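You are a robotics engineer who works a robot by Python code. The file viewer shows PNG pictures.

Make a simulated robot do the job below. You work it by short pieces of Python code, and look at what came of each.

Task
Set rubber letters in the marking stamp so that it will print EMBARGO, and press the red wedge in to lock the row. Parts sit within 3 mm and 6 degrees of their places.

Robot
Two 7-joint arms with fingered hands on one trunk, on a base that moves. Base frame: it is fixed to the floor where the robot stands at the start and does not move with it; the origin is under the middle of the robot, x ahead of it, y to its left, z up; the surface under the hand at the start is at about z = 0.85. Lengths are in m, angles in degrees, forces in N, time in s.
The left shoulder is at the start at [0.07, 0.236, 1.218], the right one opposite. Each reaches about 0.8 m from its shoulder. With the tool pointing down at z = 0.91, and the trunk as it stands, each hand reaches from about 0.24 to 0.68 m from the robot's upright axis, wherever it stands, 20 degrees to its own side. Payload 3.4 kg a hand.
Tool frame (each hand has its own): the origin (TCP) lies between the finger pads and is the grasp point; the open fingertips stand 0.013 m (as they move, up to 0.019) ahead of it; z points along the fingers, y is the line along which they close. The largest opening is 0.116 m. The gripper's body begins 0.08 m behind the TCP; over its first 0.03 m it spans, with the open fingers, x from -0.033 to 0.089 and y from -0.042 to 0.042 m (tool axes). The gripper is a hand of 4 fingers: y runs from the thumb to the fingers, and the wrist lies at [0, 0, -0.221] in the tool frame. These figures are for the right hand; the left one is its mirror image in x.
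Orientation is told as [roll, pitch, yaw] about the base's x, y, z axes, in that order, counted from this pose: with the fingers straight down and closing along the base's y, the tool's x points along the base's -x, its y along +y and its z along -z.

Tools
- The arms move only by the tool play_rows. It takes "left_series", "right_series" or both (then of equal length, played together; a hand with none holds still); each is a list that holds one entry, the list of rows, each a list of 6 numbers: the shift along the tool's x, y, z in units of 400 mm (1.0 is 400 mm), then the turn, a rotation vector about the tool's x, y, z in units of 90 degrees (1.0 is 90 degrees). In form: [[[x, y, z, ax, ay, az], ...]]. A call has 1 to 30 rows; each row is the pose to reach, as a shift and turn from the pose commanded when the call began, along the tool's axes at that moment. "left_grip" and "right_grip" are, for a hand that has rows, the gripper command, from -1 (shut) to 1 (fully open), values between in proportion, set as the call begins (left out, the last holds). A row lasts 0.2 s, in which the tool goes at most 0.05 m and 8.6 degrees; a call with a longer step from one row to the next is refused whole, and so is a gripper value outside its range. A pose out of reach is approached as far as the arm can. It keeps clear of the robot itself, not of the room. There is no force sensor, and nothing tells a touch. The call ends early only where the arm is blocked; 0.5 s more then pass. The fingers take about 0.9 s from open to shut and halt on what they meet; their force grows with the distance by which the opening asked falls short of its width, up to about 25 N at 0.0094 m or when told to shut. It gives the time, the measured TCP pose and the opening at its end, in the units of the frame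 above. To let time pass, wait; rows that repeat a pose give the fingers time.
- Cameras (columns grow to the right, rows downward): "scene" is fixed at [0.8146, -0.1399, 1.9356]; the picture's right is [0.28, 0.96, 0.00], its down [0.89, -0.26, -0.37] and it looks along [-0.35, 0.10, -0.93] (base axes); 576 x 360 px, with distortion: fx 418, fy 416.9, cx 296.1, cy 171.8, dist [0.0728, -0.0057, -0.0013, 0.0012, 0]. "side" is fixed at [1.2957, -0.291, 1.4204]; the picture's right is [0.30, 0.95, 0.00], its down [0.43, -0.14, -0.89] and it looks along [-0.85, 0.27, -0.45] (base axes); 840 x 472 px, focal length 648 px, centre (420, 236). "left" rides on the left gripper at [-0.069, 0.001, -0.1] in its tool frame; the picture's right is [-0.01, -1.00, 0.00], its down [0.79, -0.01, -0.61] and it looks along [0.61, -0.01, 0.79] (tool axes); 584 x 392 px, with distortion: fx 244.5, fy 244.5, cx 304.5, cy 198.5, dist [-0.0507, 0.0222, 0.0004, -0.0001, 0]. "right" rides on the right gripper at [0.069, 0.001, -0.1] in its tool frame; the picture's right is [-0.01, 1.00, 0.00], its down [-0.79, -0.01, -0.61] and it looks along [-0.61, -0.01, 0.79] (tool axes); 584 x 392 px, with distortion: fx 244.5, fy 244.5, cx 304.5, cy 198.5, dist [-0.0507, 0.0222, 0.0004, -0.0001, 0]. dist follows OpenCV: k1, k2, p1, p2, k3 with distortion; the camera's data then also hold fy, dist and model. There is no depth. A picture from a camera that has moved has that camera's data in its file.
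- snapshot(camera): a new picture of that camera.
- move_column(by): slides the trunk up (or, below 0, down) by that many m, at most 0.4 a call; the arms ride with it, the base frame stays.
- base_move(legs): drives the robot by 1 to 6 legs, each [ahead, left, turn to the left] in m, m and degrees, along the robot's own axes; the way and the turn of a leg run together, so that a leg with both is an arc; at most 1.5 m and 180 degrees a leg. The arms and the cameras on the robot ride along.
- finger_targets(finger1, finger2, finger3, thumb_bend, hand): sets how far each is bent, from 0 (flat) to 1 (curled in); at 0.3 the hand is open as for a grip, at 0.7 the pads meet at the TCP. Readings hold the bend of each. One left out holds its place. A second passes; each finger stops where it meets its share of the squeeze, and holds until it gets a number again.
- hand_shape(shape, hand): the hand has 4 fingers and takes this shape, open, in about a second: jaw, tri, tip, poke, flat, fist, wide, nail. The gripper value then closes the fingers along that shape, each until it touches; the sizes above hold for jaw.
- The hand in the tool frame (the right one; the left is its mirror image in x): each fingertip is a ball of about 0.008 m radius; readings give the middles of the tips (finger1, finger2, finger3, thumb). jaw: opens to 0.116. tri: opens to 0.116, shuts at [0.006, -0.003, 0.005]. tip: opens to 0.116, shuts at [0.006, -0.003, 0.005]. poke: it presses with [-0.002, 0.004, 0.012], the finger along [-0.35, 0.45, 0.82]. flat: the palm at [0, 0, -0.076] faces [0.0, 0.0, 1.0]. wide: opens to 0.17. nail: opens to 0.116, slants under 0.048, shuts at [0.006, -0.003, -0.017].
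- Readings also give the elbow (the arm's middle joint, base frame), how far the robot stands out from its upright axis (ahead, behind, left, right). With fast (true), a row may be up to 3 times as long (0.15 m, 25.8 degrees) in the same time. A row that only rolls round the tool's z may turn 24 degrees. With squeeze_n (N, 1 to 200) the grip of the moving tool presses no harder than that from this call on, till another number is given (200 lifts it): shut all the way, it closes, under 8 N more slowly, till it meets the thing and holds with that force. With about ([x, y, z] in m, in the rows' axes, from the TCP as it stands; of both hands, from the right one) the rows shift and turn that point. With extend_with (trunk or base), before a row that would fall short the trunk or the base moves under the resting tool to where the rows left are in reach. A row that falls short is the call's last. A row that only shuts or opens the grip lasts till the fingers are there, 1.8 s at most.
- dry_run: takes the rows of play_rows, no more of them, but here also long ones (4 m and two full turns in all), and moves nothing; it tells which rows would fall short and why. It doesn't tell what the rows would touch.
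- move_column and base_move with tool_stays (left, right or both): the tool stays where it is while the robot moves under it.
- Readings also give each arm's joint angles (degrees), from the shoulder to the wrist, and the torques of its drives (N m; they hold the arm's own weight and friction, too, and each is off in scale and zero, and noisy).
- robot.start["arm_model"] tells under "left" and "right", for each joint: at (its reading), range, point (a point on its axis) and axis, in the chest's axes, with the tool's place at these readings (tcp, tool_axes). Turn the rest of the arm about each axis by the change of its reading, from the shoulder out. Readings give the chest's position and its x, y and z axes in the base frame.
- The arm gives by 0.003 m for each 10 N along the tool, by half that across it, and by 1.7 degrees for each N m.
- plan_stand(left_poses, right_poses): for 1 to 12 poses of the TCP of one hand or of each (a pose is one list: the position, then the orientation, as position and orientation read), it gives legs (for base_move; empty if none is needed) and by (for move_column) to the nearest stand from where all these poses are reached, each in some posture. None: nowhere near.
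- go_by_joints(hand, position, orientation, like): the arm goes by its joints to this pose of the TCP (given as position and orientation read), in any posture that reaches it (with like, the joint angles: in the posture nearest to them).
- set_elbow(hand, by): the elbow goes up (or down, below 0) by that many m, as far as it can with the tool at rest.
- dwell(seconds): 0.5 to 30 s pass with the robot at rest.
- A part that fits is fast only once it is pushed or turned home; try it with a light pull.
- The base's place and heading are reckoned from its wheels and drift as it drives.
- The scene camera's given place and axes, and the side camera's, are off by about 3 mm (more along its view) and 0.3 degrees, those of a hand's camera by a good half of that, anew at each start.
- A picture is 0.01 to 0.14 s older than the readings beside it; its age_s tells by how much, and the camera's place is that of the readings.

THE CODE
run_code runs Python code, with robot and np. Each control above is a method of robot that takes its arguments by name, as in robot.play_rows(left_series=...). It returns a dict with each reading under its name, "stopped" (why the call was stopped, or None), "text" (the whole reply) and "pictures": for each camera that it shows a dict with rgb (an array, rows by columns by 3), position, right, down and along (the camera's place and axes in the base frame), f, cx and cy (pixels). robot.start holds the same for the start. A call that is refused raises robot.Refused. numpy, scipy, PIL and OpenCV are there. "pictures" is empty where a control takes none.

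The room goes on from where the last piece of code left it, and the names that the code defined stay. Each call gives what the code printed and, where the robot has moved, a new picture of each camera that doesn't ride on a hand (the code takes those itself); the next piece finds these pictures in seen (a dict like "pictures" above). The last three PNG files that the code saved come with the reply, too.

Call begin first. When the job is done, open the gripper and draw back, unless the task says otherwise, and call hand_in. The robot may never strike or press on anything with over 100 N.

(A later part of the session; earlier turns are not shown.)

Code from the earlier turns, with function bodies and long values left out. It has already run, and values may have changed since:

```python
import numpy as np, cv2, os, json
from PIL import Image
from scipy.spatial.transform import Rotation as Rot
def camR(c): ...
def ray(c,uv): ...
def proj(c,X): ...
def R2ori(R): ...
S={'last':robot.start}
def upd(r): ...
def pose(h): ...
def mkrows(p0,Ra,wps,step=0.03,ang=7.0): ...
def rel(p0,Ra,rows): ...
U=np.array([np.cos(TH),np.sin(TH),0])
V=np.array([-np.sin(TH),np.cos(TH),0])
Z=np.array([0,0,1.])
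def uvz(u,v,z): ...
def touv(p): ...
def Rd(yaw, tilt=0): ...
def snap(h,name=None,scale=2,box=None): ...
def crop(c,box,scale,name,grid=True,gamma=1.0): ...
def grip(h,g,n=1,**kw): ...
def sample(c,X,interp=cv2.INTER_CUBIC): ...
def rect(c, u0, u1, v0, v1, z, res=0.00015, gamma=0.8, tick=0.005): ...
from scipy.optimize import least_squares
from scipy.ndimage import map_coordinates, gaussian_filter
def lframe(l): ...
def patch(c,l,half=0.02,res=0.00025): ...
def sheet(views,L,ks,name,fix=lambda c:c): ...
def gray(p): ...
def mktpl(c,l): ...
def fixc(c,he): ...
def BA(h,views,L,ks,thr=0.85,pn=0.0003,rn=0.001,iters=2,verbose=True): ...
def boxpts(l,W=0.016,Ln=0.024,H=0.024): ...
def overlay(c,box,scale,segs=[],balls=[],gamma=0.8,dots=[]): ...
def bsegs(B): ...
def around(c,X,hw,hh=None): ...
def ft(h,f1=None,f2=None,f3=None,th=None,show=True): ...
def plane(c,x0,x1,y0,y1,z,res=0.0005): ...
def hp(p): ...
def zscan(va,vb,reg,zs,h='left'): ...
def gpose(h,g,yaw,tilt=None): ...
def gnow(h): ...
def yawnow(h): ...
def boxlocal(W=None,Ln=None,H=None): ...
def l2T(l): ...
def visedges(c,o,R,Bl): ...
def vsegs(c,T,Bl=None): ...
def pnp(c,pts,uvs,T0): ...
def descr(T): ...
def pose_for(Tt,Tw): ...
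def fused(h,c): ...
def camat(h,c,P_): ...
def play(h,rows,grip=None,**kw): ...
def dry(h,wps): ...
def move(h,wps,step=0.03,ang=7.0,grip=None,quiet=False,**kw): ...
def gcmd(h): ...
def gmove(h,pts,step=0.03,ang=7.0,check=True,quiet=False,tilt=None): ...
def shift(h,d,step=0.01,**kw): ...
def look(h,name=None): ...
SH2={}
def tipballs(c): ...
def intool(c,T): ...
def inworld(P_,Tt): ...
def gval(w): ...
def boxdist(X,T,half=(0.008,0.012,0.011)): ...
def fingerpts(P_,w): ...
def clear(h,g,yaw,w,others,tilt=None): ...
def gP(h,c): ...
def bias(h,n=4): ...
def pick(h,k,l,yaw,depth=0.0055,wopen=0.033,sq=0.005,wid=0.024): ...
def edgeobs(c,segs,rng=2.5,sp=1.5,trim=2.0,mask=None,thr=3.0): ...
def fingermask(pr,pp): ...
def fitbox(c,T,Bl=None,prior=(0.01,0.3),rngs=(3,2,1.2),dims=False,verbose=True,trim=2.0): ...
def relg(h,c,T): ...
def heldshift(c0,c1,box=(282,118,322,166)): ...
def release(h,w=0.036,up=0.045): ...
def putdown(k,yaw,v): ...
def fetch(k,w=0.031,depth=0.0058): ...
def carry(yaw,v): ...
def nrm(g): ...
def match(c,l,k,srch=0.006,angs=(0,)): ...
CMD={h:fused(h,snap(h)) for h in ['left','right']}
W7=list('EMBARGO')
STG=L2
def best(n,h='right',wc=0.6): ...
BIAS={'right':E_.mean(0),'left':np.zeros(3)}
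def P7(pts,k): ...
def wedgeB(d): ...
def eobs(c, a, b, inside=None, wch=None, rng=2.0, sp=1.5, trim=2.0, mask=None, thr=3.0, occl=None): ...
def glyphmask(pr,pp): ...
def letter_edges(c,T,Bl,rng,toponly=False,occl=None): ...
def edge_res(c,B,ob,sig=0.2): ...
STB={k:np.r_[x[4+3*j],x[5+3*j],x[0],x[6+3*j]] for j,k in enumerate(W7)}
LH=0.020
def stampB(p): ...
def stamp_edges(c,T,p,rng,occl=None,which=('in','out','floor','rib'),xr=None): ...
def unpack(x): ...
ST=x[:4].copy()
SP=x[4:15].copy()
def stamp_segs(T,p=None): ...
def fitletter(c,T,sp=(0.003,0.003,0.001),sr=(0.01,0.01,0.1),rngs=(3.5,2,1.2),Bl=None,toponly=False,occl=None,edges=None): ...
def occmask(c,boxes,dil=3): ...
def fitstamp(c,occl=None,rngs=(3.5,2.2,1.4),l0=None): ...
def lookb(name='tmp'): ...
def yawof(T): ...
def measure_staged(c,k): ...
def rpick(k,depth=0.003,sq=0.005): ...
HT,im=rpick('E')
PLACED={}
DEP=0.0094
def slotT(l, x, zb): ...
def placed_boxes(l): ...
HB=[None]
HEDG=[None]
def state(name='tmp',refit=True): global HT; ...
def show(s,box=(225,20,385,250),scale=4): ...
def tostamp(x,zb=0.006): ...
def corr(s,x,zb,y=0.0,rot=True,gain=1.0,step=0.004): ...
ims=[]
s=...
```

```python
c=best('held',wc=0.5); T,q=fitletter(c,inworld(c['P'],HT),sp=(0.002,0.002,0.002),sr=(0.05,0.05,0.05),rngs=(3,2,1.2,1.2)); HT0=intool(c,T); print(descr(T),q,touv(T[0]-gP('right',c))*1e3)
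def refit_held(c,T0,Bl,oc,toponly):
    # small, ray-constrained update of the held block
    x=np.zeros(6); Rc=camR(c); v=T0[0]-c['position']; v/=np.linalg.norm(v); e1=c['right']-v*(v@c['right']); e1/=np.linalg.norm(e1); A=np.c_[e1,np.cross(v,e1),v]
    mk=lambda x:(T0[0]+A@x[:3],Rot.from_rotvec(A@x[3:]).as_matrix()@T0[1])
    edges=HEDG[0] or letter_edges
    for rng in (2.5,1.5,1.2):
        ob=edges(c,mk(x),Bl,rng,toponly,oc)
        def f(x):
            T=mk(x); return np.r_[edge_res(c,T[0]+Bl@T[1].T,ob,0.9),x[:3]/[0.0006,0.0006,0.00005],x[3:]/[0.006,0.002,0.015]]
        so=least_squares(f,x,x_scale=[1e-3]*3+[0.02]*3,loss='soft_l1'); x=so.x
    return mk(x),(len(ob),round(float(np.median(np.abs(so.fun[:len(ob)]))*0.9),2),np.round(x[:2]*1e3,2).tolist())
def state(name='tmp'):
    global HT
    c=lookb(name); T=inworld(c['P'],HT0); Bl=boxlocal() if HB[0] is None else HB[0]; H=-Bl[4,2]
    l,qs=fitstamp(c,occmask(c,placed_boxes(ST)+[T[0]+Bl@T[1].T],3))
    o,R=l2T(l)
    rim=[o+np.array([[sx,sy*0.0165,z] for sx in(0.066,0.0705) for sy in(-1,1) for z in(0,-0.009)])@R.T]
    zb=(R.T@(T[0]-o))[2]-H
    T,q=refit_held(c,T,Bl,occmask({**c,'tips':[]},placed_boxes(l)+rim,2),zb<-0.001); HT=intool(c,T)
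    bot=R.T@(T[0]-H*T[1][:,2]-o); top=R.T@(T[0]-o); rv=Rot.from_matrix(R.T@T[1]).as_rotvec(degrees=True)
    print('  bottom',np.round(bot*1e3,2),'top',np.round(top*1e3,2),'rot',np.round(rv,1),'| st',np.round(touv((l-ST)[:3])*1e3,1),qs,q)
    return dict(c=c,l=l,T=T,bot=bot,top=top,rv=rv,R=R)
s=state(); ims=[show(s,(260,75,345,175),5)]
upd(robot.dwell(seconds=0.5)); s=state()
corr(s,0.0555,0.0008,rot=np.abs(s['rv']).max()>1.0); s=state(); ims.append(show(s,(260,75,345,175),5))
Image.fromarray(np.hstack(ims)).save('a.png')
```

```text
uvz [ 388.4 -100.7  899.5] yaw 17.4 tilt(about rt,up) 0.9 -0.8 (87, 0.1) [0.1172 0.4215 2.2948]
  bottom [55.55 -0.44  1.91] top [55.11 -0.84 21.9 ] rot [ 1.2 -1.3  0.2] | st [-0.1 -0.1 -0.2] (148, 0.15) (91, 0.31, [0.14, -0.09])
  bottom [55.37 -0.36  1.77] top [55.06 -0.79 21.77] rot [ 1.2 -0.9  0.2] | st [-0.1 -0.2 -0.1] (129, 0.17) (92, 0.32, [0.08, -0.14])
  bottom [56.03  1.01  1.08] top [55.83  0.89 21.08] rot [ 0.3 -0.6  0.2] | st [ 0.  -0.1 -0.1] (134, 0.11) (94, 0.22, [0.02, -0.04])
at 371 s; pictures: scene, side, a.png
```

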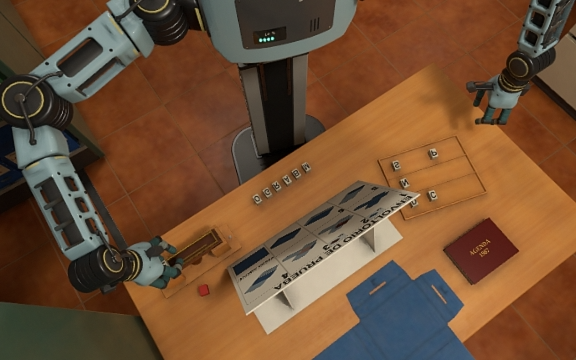

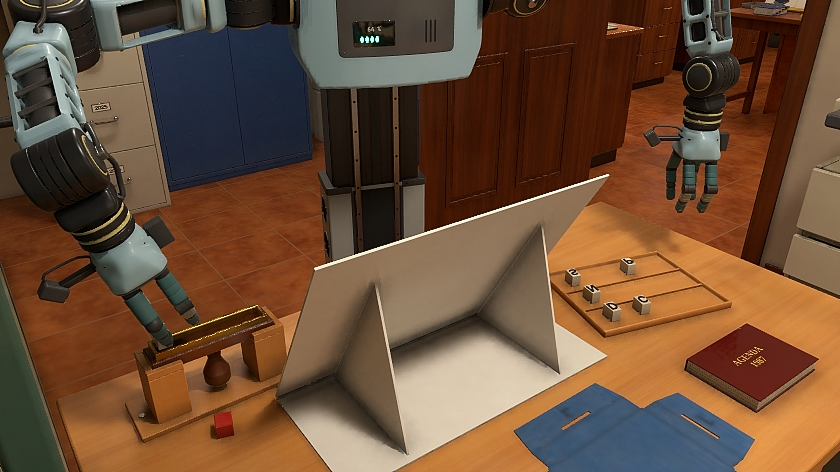

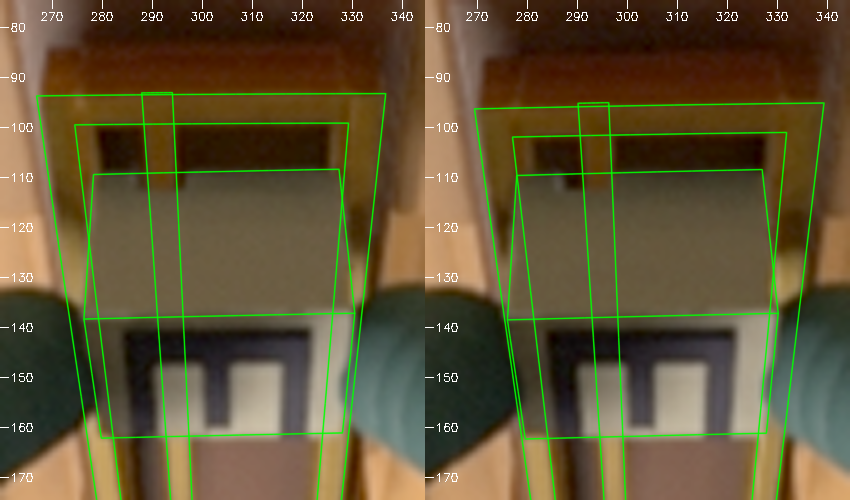

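```python
def centre(s,x,zb,n=6,tol=0.00025):
    for i in range(n):
        if abs(s['bot'][1])<tol and (x is None or abs(s['bot'][0]-x)<0.0009): break
        corr(s,x,zb,rot=False,gain=0.7); s=state()
    return s
s=centre(s,0.0555,0.001)
ims=[show(s,(260,75,345,175),5)]
if abs(s['bot'][1])<0.0003:
    for zb in (-0.0015,-0.004):
        corr(s,None,zb,rot=False,step=0.002); s=state(); ims.append(show(s,(260,75,345,175),5))
        if abs(s['bot'][2]-zb)>0.0012: break
Image.fromarray(np.hstack(ims)).save('a.png')
```

```text
bottom [56.01 -0.38  1.22] top [55.87 -0.56 21.22] rot [ 0.5 -0.4  0.3] | st [ 0.2 -0.3 -0.3] (141, 0.14) (95, 0.35, [0.15, -0.14])
  bottom [55.94 -0.1   0.61] top [55.89 -0.26 20.61] rot [ 0.5 -0.1  0.3] | st [ 0.1 -0.5  0.2] (123, 0.13) (96, 0.3, [0.04, -0.15])
  bottom [54.96  0.77 -2.92] top [55.3   0.58 17.08] rot [0.5 1.  0.3] | st [ 0.2 -0.4  1.2] (123, 0.12) (47, 0.32, [-0.61, -0.25])
at 374 s; pictures: scene, side, a.png
```

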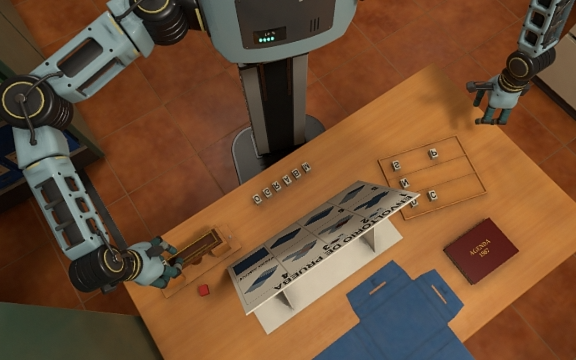

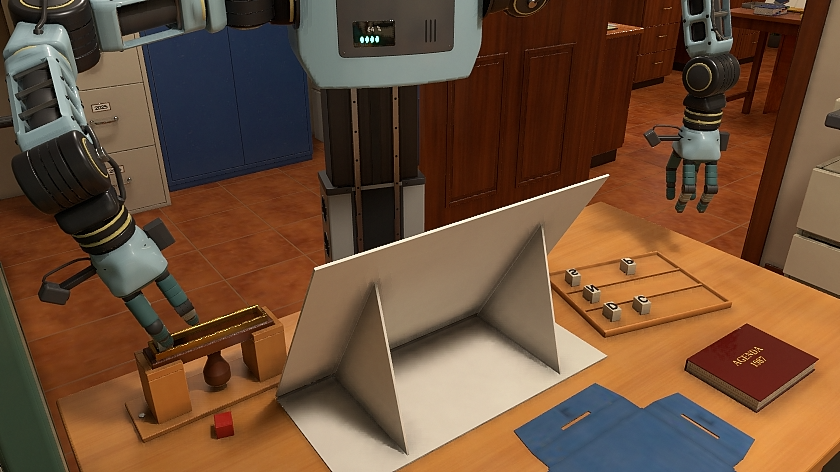

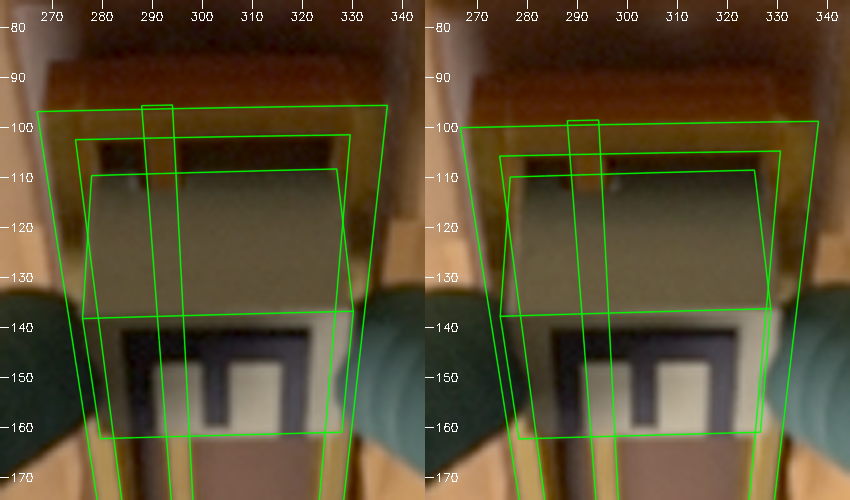

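```python
def glyphtrack(c,ref,Tref):
    # image shift of the held block's top face against the reference picture
    q=proj(ref,Tref[0]+np.array([[-.0075,.0105,0],[.0075,.0105,0],[.0075,-.0105,0],[-.0075,-.0105,0]])@Tref[1].T)
    x0,y0=np.ceil([np.sort(q[:,0])[1],np.sort(q[:,1])[1]]).astype(int); x1,y1=np.floor([np.sort(q[:,0])[2],np.sort(q[:,1])[2]]).astype(int)
    def N(im):
        g=np.log(im[...,0].astype(np.float32)+6); g=g-gaussian_filter(g,2.5)
        return g/np.sqrt(gaussian_filter(g*g,5)+0.003)
    a=cv2.resize(N(ref['rgb'])[y0:y1+1,x0:x1+1],None,fx=8,fy=8,interpolation=cv2.INTER_CUBIC)
    b=cv2.resize(N(c['rgb'])[y0-7:y1+8,x0-7:x1+8],None,fx=8,fy=8,interpolation=cv2.INTER_CUBIC)
    m=cv2.matchTemplate(b,a,cv2.TM_CCOEFF_NORMED); iy,ix=np.unravel_index(m.argmax(),m.shape)
    return np.array([ix/8-7,iy/8-7]),float(m.max())
REF=[best('held',wc=0.5)]
TRK=[glyphtrack]
def state(name='tmp'):
    global HT
    c=lookb(name); T=inworld(c['P'],HT0); Bl=boxlocal() if HB[0] is None else HB[0]; H=-Bl[4,2]
    d,sc_=TRK[0](c,REF[0],inworld(REF[0]['P'],HT0))
    uv=proj(c,T[0])[0]; D=np.linalg.norm(T[0]-c['position']); T=(c['position']+ray(c,uv+d)*D,T[1]); HT=intool(c,T)
    l,qs=fitstamp(c,occmask(c,placed_boxes(ST)+[T[0]+Bl@T[1].T],3))
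    o,R=l2T(l)
    bot=R.T@(T[0]-H*T[1][:,2]-o); top=R.T@(T[0]-o); rv=Rot.from_matrix(R.T@T[1]).as_rotvec(degrees=True)
    print('  bottom',np.round(bot*1e3,2),'top',np.round(top*1e3,2),'rot',np.round(rv,1),'| st',np.round(touv((l-ST)[:3])*1e3,1),qs,'slip px',d,round(sc_,2))
    return dict(c=c,l=l,T=T,bot=bot,top=top,rv=rv,R=R,d=d)
s=state(); ims=[]
corr(s,None,-0.0055,rot=False,step=0.002); s=state(); ims.append(show(s,(260,75,345,175),5))
if np.abs(s['d']).max()<1.5:
    corr(s,0.057,-0.008,rot=False,step=0.002); s=state(); ims.append(show(s,(260,75,345,175),5))
Image.fromarray(np.hstack(ims)).save('a.png')
```

```text
bottom [55.71  0.   -3.11] top [55.44 -0.12 16.89] rot [ 0.3 -0.8  0.2] | st [ 0.2 -0.5  1.2] (118, 0.12) slip px [ 0.25  -1.125] 0.8
  bottom [56.23  0.32 -4.38] top [55.96  0.19 15.62] rot [ 0.4 -0.8  0.3] | st [-0.1  0.1  0.4] (118, 0.1) slip px [ 0. -1.] 0.8
  bottom [56.62  0.25 -8.08] top [56.33  0.11 11.91] rot [ 0.4 -0.8  0.3] | st [-0.3 -0.4  0.5] (126, 0.13) slip px [-0.75  -1.375] 0.78
at 377 s; pictures: scene, side, a.png
```

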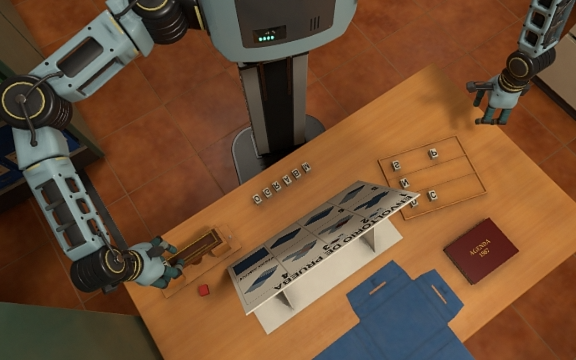

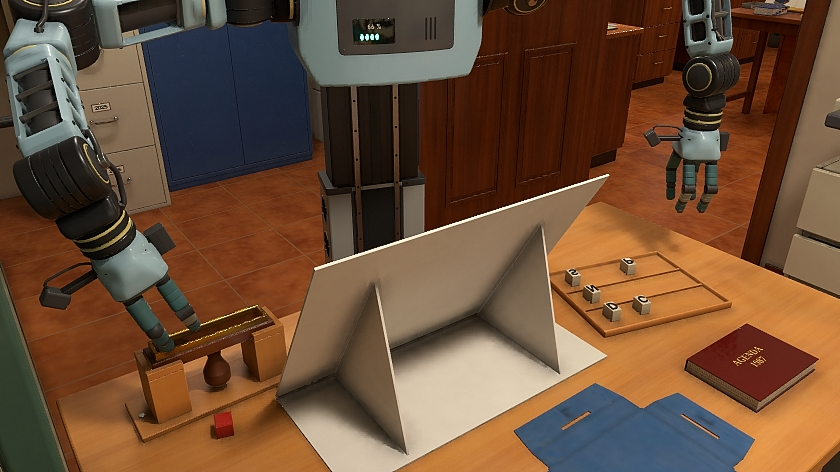

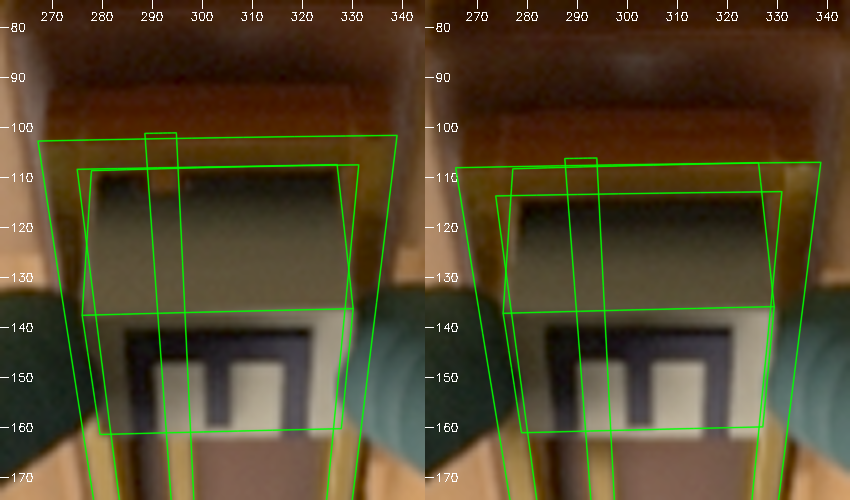

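```python
for i in range(3):
    corr(s,0.0588,-0.0086,y=None,rot=False,step=0.0015); s=state()
    if s['bot'][0]>0.0583: break
ims=[show(s,(260,75,345,175),5)]
grip('right',gval(0.033),n=3)
c=lookb(); ims.append(overlay(c,(260,75,345,175),5,gamma=0.6))
shift('right',Z*0.02,step=0.008,quiet=True)
PLACED['E']=0.0585
def survey(name='tmp',ks=None):
    c=lookb(name); l,qs=fitstamp(c,occmask(c,placed_boxes(ST),3)); o,R=l2T(l); out={}; segs=stamp_segs((o,R))[:8]
    for k in (ks or PLACED):
        T0=slotT(l,PLACED[k],-DEP)
        m=match(c,np.r_[T0[0]+Z*0.0009,l[3]],k,srch=0.004); off=GOFF[k]
        X=R.T@(m[1]-Z*0.0009-o)-off
        print('   ',k,'xyz',np.round(X*1e3,2),round(float(m[0]),2)); out[k]=X
        segs+=vsegs(c,(o+R@X,R))
    print('   stamp',np.round(touv((l-ST)[:3])*1e3,1),qs)
    return c,out,segs
GOFF={}
Ts,cs,Bl=None,None,None
STB_all={'E':np.r_[uvz(0.3897206,-0.1019822,0.8704),17.08],**STB}
for k in W7:
    o,R=l2T(STB_all[k]); d=R.T@(STG[k][:3]-o); d[2]=0; GOFF[k]=d
print({k:np.round(v[:2]*1e3,2) for k,v in GOFF.items()})
c,out,segs=survey(); ims.append(overlay(c,(260,45,345,145),5,segs,gamma=0.6))
Image.fromarray(np.hstack(ims)).save('a.png')
```

```text
bottom [57.91  0.12 -7.76] top [57.63 -0.02 12.23] rot [ 0.4 -0.8  0.3] | st [-0.1 -0.7 -0.1] (103, 0.12) slip px [ 0.25 -1.25] 0.8
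  bottom [59.84  0.09 -8.88] top [59.57 -0.04 11.12] rot [ 0.4 -0.8  0.3] | st [-0.2  0.1  0.4] (100, 0.1) slip px [ 0.125 -1.125] 0.8
{'E': array([-1.22, -1.18]), 'M': array([-0.53, -0.11]), 'B': array([-0.63, -0.57]), 'A': array([0.09, 0.68]), 'R': array([-0.42, -0.24]), 'G': array([-0.79, -0.18]), 'O': array([-1.33, -0.29])}
    E xyz [56.78  0.13 10.6 ] 0.79
   stamp [ 0.1 -1.  -0.5] (233, 0.14)
at 381 s; pictures: scene, side, a.png
```

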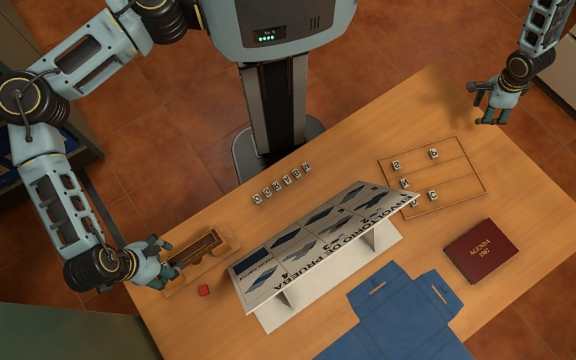

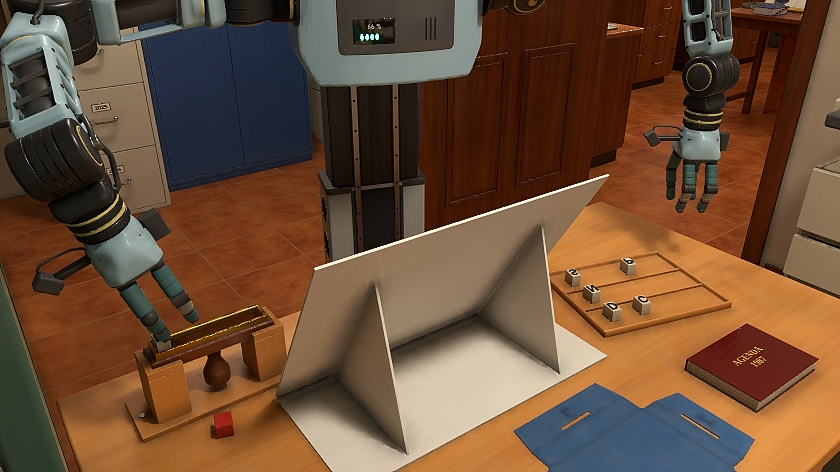

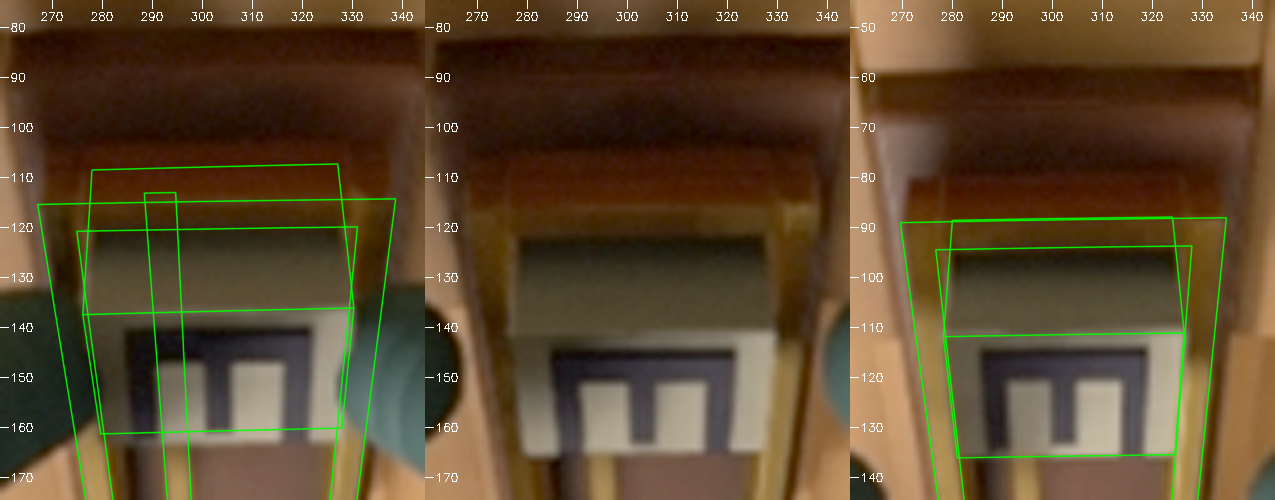

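```python
def survey3(vc,names=('u0','u1','u2'),ks=None):
    views=[(uvz(0.433,vc+0.004,0.985),30),(uvz(0.433,vc+0.03,0.985),10),(uvz(0.433,vc-0.012,0.98),-20)]
    shift('right',Z*0.005,quiet=True)
    for n,(g,t) in zip(names,views):
        gmove('right',[(g,108.9)],tilt=t,quiet=True); look('right',n)
    return jointfit(names,ks)
def jointfit(names,ks=None,verbose=True):
    ks=list(ks or PLACED); cs=[];ls=[]
    for n in names:
        c=best(n,wc=0.5); l,qs=fitstamp(c,occmask(c,placed_boxes(ST),3)); cs.append(c); ls.append(l)
    out={}
    for k in ks:
        ob=[]
        for c,l in zip(cs,ls):
            o,R=l2T(l); T0=slotT(l,PLACED[k],-DEP); m=match(c,np.r_[T0[0]+Z*0.0009,l[3]],k,srch=0.004)
            uv=proj(c,m[1])[0]
            if m[0]>0.55 and uv[1]>15: ob.append((R.T@(c['position']-o),R.T@ray(c,uv)))
        if len(ob)<2: print('   ',k,'seen',len(ob)); continue
        A=sum(np.eye(3)-np.outer(v,v) for p,v in ob); b=sum((np.eye(3)-np.outer(v,v))@p for p,v in ob); X=np.linalg.solve(A,b)
        res=[round(float(np.linalg.norm(np.cross(X-p,v)))*1e3,2) for p,v in ob]
        out[k]=X-GOFF[k]-Z*0.0009
        if verbose: print('   ',k,'top xyz',np.round(out[k]*1e3,2),res)
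    return cs,ls,out
cs,ls,out=survey3(-0.568)
ims=[]
for c,l in zip(cs,ls):
    o,R=l2T(l); T=(o+R@out['E'],R); ims.append(overlay(c,around(c,T[0],42,50),6,stamp_segs((o,R))[:8]+vsegs(c,T)[:4],gamma=0.6))
Image.fromarray(np.hstack(ims)).save('a.png')
```

```text
E top xyz [58.72 -0.04 12.71] [0.14, 0.12, 0.11]
at 386 s; pictures: scene, side, a.png
```

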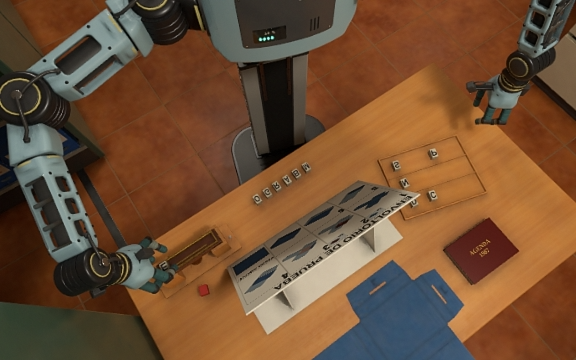

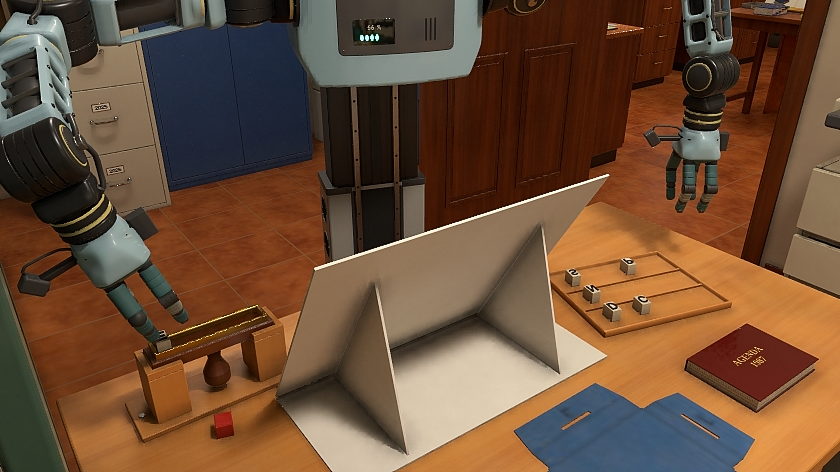

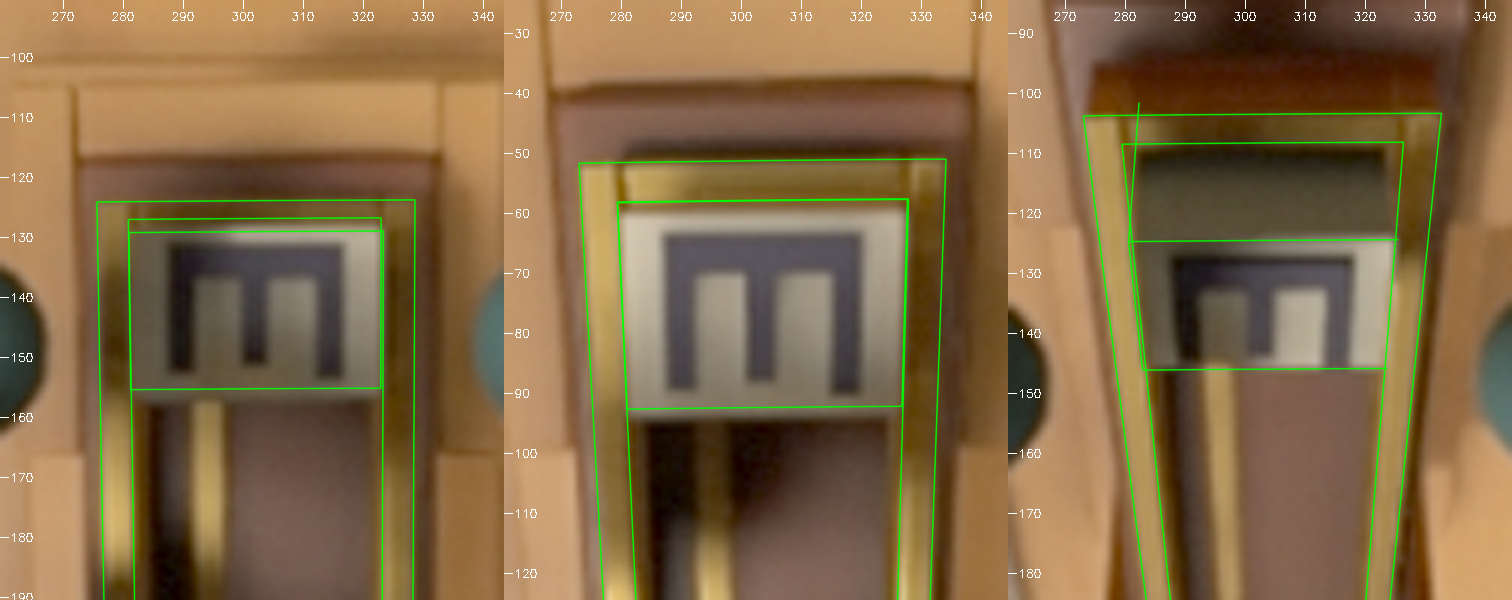

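```python
def depth_at(n,uv,xw=None,yw=None):
    c=best(n,wc=0.5); l,_=fitstamp(c,occmask(c,placed_boxes(ST) if n[0]=='u' else [],3)); o,R=l2T(l)
    p=R.T@(c['position']-o); v=R.T@ray(c,uv)
    t=(xw-p[0])/v[0] if xw is not None else (yw-p[1])/v[1]
    return np.round((p+t*v)*1e3,2)
print('outer base c3',depth_at('c3',(300,64.3),0.0705))
print('outer base u2',depth_at('u2',(302,94.6),0.0705))
print('far inner c4',depth_at('c4',(302,159.8),-0.0665))
print('near inner c1',depth_at('c1',(305,22.5),0.0665))
print('far long wall c5',depth_at('c5',(300,124.5),None,0.0124))
def prof(n,col,r0,r1):
    im=SH2[n]['rgb'][r0:r1,col-8:col+8].mean(1); print(n,[(r0+i,*np.round(v).astype(int).tolist()) for i,v in enumerate(im)])
prof('c3',305,58,76); prof('c4',308,154,174); prof('c1',310,10,28); prof('c5',270,120,138)
```

```text
outer base c3 [70.5  -0.34 -8.13]
outer base u2 [70.5   0.5  -8.31]
far inner c4 [-66.5    0.5   -7.85]
near inner c1 [66.5  -2.37 -5.49]
far long wall c5 [  3.83  12.4  -11.24]
c3 [(58, 37, 24, 18), (59, 27, 15, 11), (60, 19, 8, 4), (61, 14, 4, 1), (62, 13, 3, 0), (63, 17, 4, 0), (64, 24, 6, 1), (65, 30, 8, 2), (66, 31, 6, 0), (67, 34, 7, 0), (68, 37, 9, 0), (69, 40, 11, 0), (70, 44, 13, 0), (71, 45, 14, 0), (72, 54, 22, 0), (73, 101, 66, 20), (74, 161, 121, 56), (75, 187, 142, 64)]
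c4 [(154, 74, 45, 32), (155, 70, 42, 30), (156, 62, 38, 27), (157, 47, 29, 21), (158, 36, 21, 16), (159, 32, 16, 12), (160, 28, 8, 3), (161, 30, 5, 0), (162, 34, 6, 1), (163, 36, 7, 0), (164, 39, 8, 0), (165, 41, 11, 0), (166, 43, 13, 0), (167, 46, 16, 0), (168, 55, 25, 1), (169, 67, 36, 1), (170, 104, 69, 22), (171, 150, 110, 53), (172, 147, 103, 42), (173, 150, 101, 41)]
c1 [(10, 129, 89, 31), (11, 136, 91, 30), (12, 146, 100, 40), (13, 127, 84, 31), (14, 85, 47, 5), (15, 63, 29, 0), (16, 61, 29, 2), (17, 60, 29, 4), (18, 58, 28, 4), (19, 56, 27, 3), (20, 55, 26, 3), (21, 53, 26, 4), (22, 52, 26, 6), (23, 52, 27, 10), (24, 54, 29, 15), (25, 58, 31, 18), (26, 61, 32, 19), (27, 65, 35, 21)]
c5 [(120, 154, 117, 57), (121, 100, 71, 30), (122, 56, 35, 14), (123, 37, 23, 14), (124, 29, 19, 14), (125, 22, 14, 10), (126, 17, 7, 4), (127, 19, 5, 1), (128, 23, 7, 1), (129, 27, 8, 1), (130, 30, 10, 0), (131, 33, 13, 0), (132, 38, 17, 0), (133, 48, 24, 1), (134, 57, 30, 0), (135, 95, 63, 14), (136, 157, 118, 55), (137, 175, 132, 59)]
at 386 s; pictures: none, as the robot has not moved
```

```python
DEP=0.008; SP[4]=0.008; PLACED['E']=0.0583
def getletter(k):
    global HT,HT0
    g=gcmd('right'); grip('right',gval(0.034),n=2)
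    gmove('right',[(np.r_[g[:2],0.995],108.9),(uvz(0.41,-0.33,0.995),108.9),(STB[k][:3]+Z*0.06,108.9),(STB[k][:3]+Z*0.018,STB[k][3]+90)],quiet=True)
    HT0,im=rpick(k); HT=HT0; REF[0]=best('held',wc=0.5)
    return im
def insert(k,xt):
    xa=xt-0.0035; tostamp(xa-0.0005,0.005); s=state()
    if np.abs(s['rv']).max()>0.9: corr(s,xa,0.004); s=state()
    corr(s,xa,0.0015,rot=False); s=state()
    s=centre(s,xa,0.0012); ims=[show(s,(255,60,350,180),4)]
    if abs(s['bot'][1])>0.0004: print('not centred'); return ims,s
    d0=s['d'].copy()
    for zb in (-0.003,-0.0068):
        corr(s,None,zb,rot=False,step=0.002); s=state()
        if s['d'][1]-d0[1]>1.3 or abs(s['d'][0]-d0[0])>2: print('pushed back'); ims.append(show(s,(255,60,350,180),4)); return ims,s
    for i in range(4):
        corr(s,xt+0.0003,-0.0072,y=None,rot=False,step=0.0015,gain=1.0 if i==0 else 0.8); s=state()
        if s['bot'][0]>xt-0.0002 or s['d'][1]-d0[1]>1.0: break
    ims.append(show(s,(255,60,350,180),4))
    grip('right',gval(0.033),n=3)
    shift('right',Z*0.02,step=0.008,quiet=True)
    PLACED[k]=xt
    c,out,segs=survey(ks=list(PLACED)[-3:]); ims.append(overlay(c,(255,30,350,150),4,gamma=0.6))
    return ims,None
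im=getletter('M')
ims,s=insert('M',0.0423)
Image.fromarray(im).save('a.png'); Image.fromarray(np.hstack(ims)).save('b.png')
```

```text
offset [ 0.82 -0.55 -1.55] (109, 0.22)
  offset [ 0.36  0.34 -1.31] (109, 0.17)
  offset [ 0.26  1.04 -1.23] (109, 0.19)
held uvz [ 390.1 -134.1  899.1] yaw 18.2 tilt(about rt,up) -0.1 -0.7 (94, 0.08) rel [ 0.57 -0.51  3.8 ] 0.0189
right g [ 433.4 -547.3  970.1] err [-0.1 -0.3  0.8] rot [-0.2 -0.3  0.1] w 0.0197 q [79.4, 70.3, -97.1, 84.7, -71.1, 75.0, -9.8]
  bottom [38.65  0.95  5.4 ] top [38.56  0.9  25.4 ] rot [ 0.1 -0.3  0.2] | st [-0.6 -0.2 -0. ] (112, 0.1) slip px [-0.25  -0.875] 0.83
  bottom [39.   -0.4   1.01] top [38.91 -0.43 21.01] rot [ 0.1 -0.2  0.2] | st [-0.3 -0.3  0.3] (106, 0.12) slip px [-0.25 -1.  ] 0.84
  bottom [37.54 -0.11  1.32] top [37.46 -0.15 21.32] rot [ 0.1 -0.2  0.1] | st [ 0.5 -0.6 -0.3] (109, 0.1) slip px [-1. -1.] 0.84
  bottom [39.06 -0.04  0.8 ] top [38.97 -0.07 20.8 ] rot [ 0.1 -0.2  0.2] | st [-0.2 -0.4 -0.1] (113, 0.12) slip px [-0.25 -1.5 ] 0.78
  bottom [38.79  0.   -2.58] top [38.71 -0.03 17.42] rot [ 0.1 -0.2  0.2] | st [ 0.1 -0.4  0. ] (109, 0.12) slip px [-0.875 -1.25 ] 0.85
  bottom [38.96 -0.11 -6.2 ] top [38.87 -0.15 13.8 ] rot [ 0.1 -0.2  0.2] | st [ 0.1 -0.6 -0.2] (109, 0.1) slip px [-0.375 -1.125] 0.86
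  bottom [41.99 -0.61 -7.37] top [41.92 -0.63 12.63] rot [ 0.1 -0.2  0.2] | st [ 0.1 -0.6 -0. ] (100, 0.11) slip px [ 0. -1.] 0.87
  bottom [43.34 -0.37 -7.37] top [43.25 -0.4  12.63] rot [ 0.1 -0.3  0. ] | st [-0.1 -0.4  0.1] (92, 0.14) slip px [-0.25 -1.  ] 0.83
    E xyz [57.91  0.3  12.  ] 0.79
    M xyz [43.45  0.11 12.  ] 0.7
   stamp [ 0.5 -0.9  0.2] (243, 0.14)
at 414 s; pictures: scene, side, a.png, b.png
```

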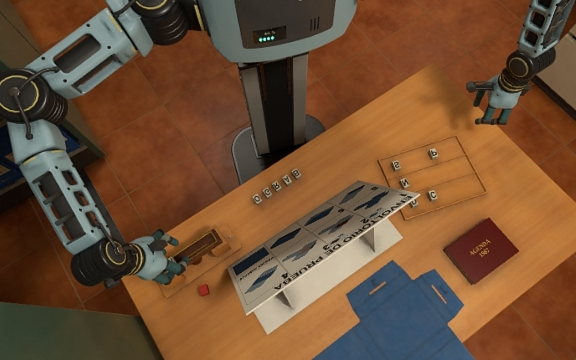

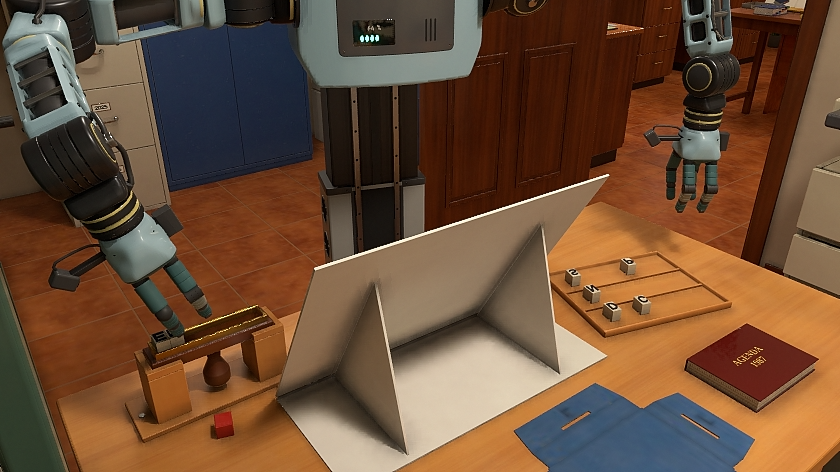

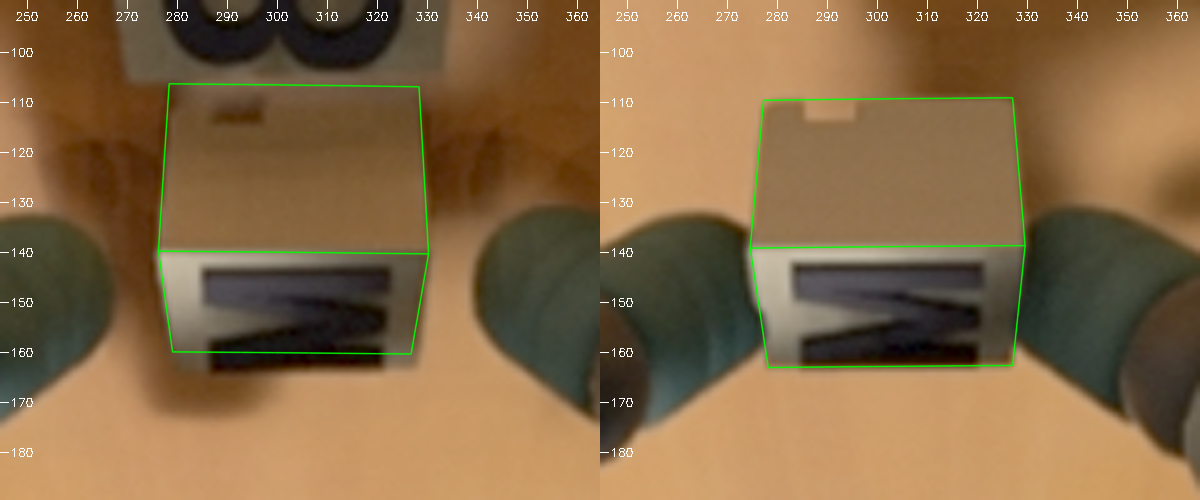

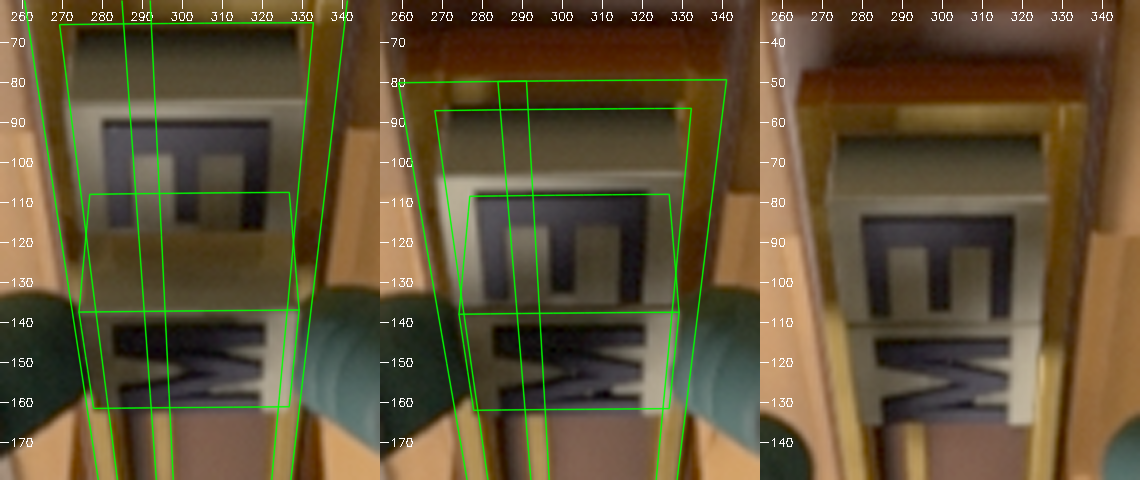

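```python
def near_edges(c,T,Bl,rng,toponly=False,occl=None):
    return [o for o in letter_edges(c,T,Bl,rng,False,occl) if (o[0],o[1]) in [(1,2),(1,5),(2,6),(0,1),(2,3)]]
def rpick(k,depth=0.003,sq=0.005):
    h='right'; ims=[]
    c=lookb(); T,q=measure_staged(c,k); T0=T; d=T[0]-Z*depth-gP(h,c); yaw=yawof(T)+90
    print('  hover',descr(T),q)
    g=gcmd(h)+d
    gmove(h,[(np.r_[g[:2],gcmd(h)[2]-0.004],yaw),(g+Z*0.0005,yaw)],step=0.006,check=False,quiet=True)
    for i in range(3):
        c=lookb(); T,q=fitletter(c,T0,sp=(0.001,0.001,0.0003),sr=(0.005,0.005,0.02),edges=near_edges); d=T[0]-Z*depth-gP(h,c); print('  offset',np.round(touv(d)*1e3,2),q)
        if (abs(d@U)<0.0005 and abs(d@V)<0.001 and abs(d[2])<0.0009) or i==2: break
        shift(h,d*0.8,quiet=True)
    ims.append(overlay(c,(245,90,365,190),4,vsegs(c,T),gamma=0.6)); Tt=intool(c,T)
    r=grip(h,gval(0.024-sq),n=4)
    shift(h,Z*0.03,step=0.01,quiet=True); upd(robot.dwell(seconds=0.5))
    c=lookb('held'); T,q=fitletter(c,inworld(c['P'],Tt),sp=(0.001,0.001,0.001),sr=(0.05,0.05,0.05),rngs=(3.5,2.5,1.5,1.2))
    print('held',descr(T),q,'rel',np.round(touv(T[0]-gP(h,c))*1e3,2),r['right_grip_width'])
    ims.append(overlay(c,(245,90,365,190),4,vsegs(c,T),gamma=0.6))
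    STB.pop(k)
    assert q[1]<0.2
    return intool(c,T),np.hstack(ims)
def pad(ims):
    H=max(i.shape[0] for i in ims); return np.hstack([np.pad(i,((0,H-i.shape[0]),(0,0),(0,0))) for i in ims])
im=getletter('B')
ims,s=insert('B',0.0264)
Image.fromarray(pad([im[:,480:]]+ims)).save('b.png')
```

```text
hover uvz [ 389.3 -169.6  871. ] yaw 21.4 tilt(about rt,up) -0.0 -1.4 (96, 0.31)
  offset [ 0.32  1.87 -1.96] (73, 0.09)
  offset [-0.1   0.86  0.36] (79, 0.11)
held uvz [ 388.3 -169.6  902.1] yaw 22.5 tilt(about rt,up) -1.0 0.6 (110, 0.18) rel [-1.27 -0.43  4.44] 0.0186
right g [ 435.4 -531.7  969.5] err [-1.5 -0.4 -0.1] rot [-0.2 -0.   0.2] w 0.018 q [80.3, 71.5, -98.2, 90.1, -73.2, 72.2, -4.8]
  bottom [21.67 -0.2   4.48] top [21.61 -0.18 24.48] rot [-0.  -0.2  0.2] | st [-0.1 -0.9  0.6] (137, 0.12) slip px [-0.125 -0.75 ] 0.77
  bottom [22.97  0.56  1.5 ] top [22.93  0.56 21.5 ] rot [-0.  -0.1  0.2] | st [-0.1 -0.2  0.5] (143, 0.14) slip px [ 0.125 -0.25 ] 0.79
  bottom [23.28 -0.95  1.89] top [23.23 -0.96 21.89] rot [ 0.  -0.2  0.2] | st [ 0.1 -0.6  0.1] (138, 0.15) slip px [ 0.625 -0.5  ] 0.81
  bottom [23.53  0.69  1.16] top [23.48  0.67 21.16] rot [ 0.  -0.1  0.1] | st [-0.1 -0.4  0.1] (141, 0.15) slip px [-0.375 -0.5  ] 0.79
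  bottom [22.6  -0.29  1.23] top [22.55 -0.29 21.23] rot [-0.  -0.2  0.1] | st [-0.1 -0.2  0.4] (141, 0.12) slip px [ 0.375 -0.5  ] 0.81
  bottom [22.66 -0.18  1.19] top [22.6  -0.17 21.19] rot [-0.  -0.2  0.1] | st [-0.  -0.3  0.3] (141, 0.13) slip px [ 0.125 -0.625] 0.79
  bottom [22.5  -1.18 -2.41] top [22.44 -1.17 17.59] rot [-0.  -0.2  0.1] | st [ 0.4 -0.6  0.3] (145, 0.13) slip px [ 2.25 -0.75] 0.76
pushed back
at 436 s; pictures: scene, side, b.png
```

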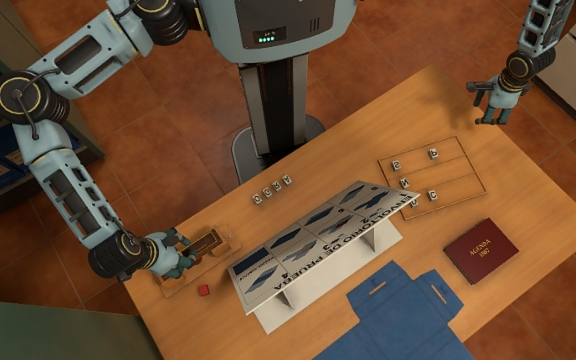

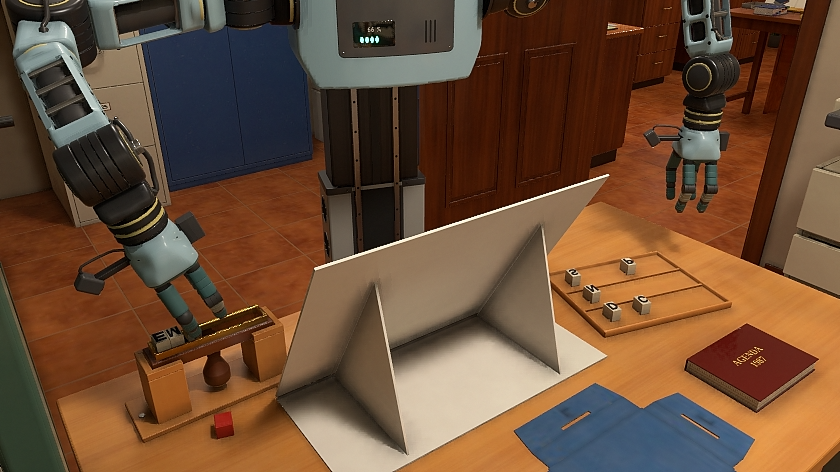

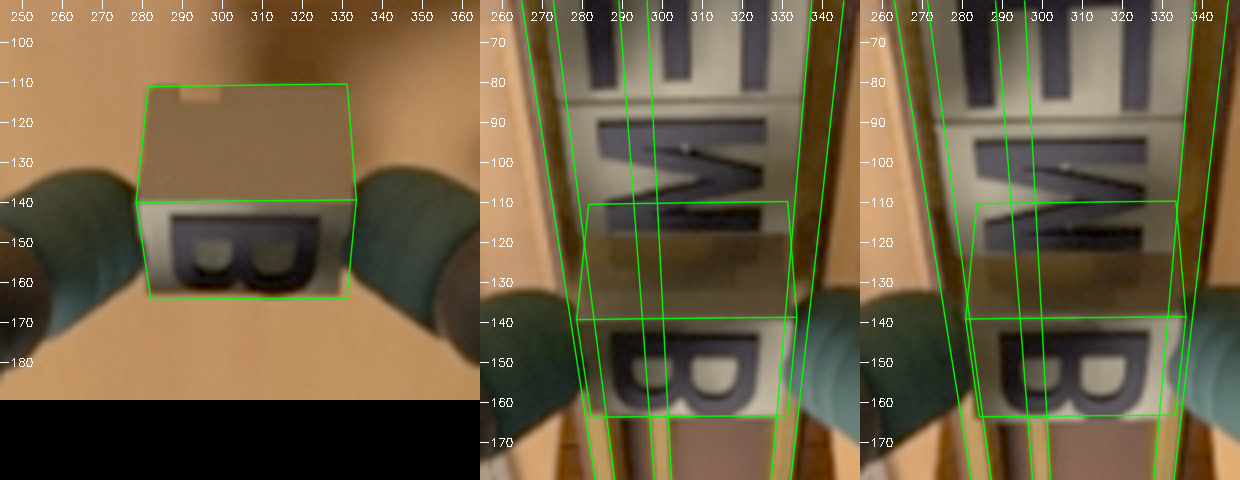

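```python
def finish(k,xt,s,y=None):
    d0=s['d'].copy(); ims=[]
    corr(s,None,-0.0068,y=y,rot=False,step=0.002); s=state()
    if s['d'][1]-d0[1]>1.3: print('pushed back'); return [show(s,(255,60,350,180),4)],s
    for i in range(4):
        corr(s,xt+0.0003,-0.0072,y=None,rot=False,step=0.0015,gain=1.0 if i==0 else 0.8); s=state()
        if s['bot'][0]>xt-0.0002 or s['d'][1]-d0[1]>1.0: break
    ims.append(overlay(s['c'],(255,60,350,180),4,gamma=0.6))
    grip('right',gval(0.033),n=3)
    shift('right',Z*0.02,step=0.008,quiet=True)
    PLACED[k]=xt
    c,out,segs=survey(ks=list(PLACED)[-3:]); ims.append(overlay(c,(255,30,350,150),4,gamma=0.6))
    return ims,None
ims,s=finish('B',0.0264,s)
Image.fromarray(pad(ims)).save('b.png')
```

```text
bottom [22.92 -0.37 -7.18] top [22.88 -0.37 12.82] rot [-0.  -0.1  0.1] | st [-0.  -0.4  0.1] (170, 0.13) slip px [ 1.375 -1.125] 0.8
  bottom [25.04 -0.12 -7.54] top [24.98 -0.12 12.46] rot [-0.  -0.2  0.1] | st [-0.1 -1.7  0.6] (161, 0.14) slip px [ 0.875 -1.25 ] 0.7
  bottom [27.04  0.07 -7.75] top [26.99  0.08 12.25] rot [-0.  -0.1  0.1] | st [-0.1 -1.4  0.3] (150, 0.13) slip px [ 1.125 -2.375] 0.58
    E xyz [58.22  0.18 12.  ] 0.79
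    M xyz [43.15  0.09 12.  ] 0.72
    B xyz [22.95  0.34 12.  ] 0.8
   stamp [-0.3 -1.   0. ] (237, 0.14)
at 441 s; pictures: scene, side, b.png
```

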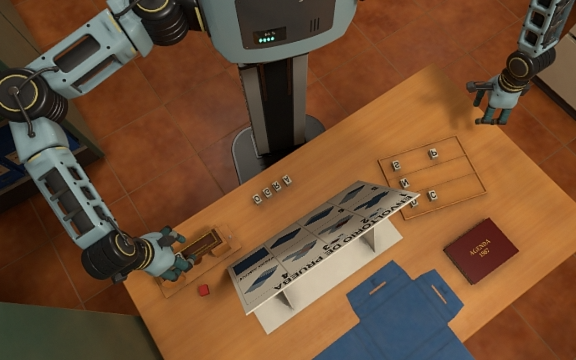

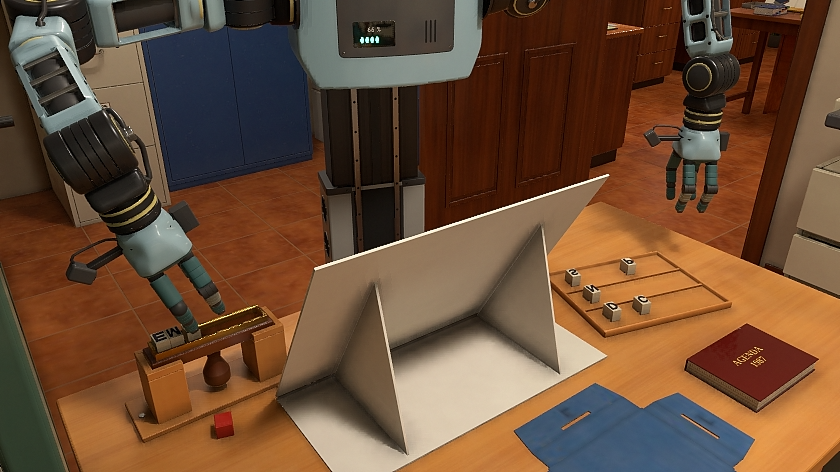

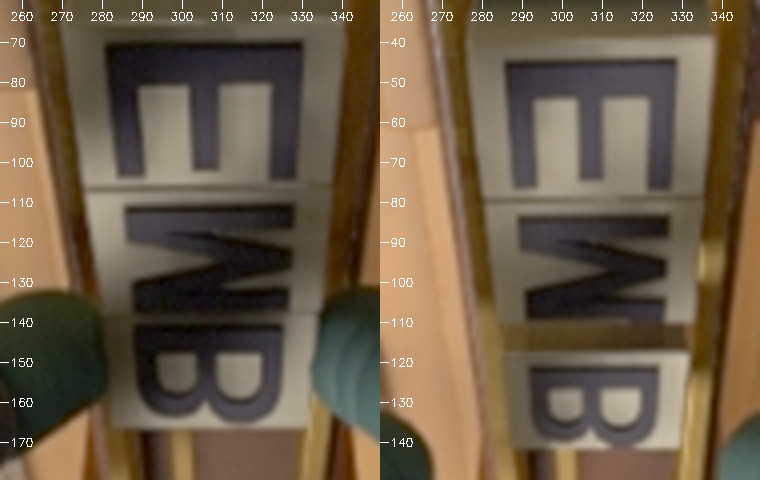

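```python
PLACED['B']=0.023
cs,ls,out=survey3(-0.54)
ims=[]
for c,l in zip(cs,ls):
    o,R=l2T(l); T=(o+R@out['M'],R); ims.append(overlay(c,around(c,T[0],42,62),5,stamp_segs((o,R))[4:8],gamma=0.6))
Image.fromarray(np.hstack(ims)).save('a.png')
```

```text
E top xyz [59.18  0.15 13.74] [0.19, 0.19]
    M top xyz [43.24  0.17 11.87] [0.16, 0.16, 0.05]
    B top xyz [22.67  0.3  11.88] [0.2, 0.19, 0.09]
at 447 s; pictures: scene, side, a.png
```

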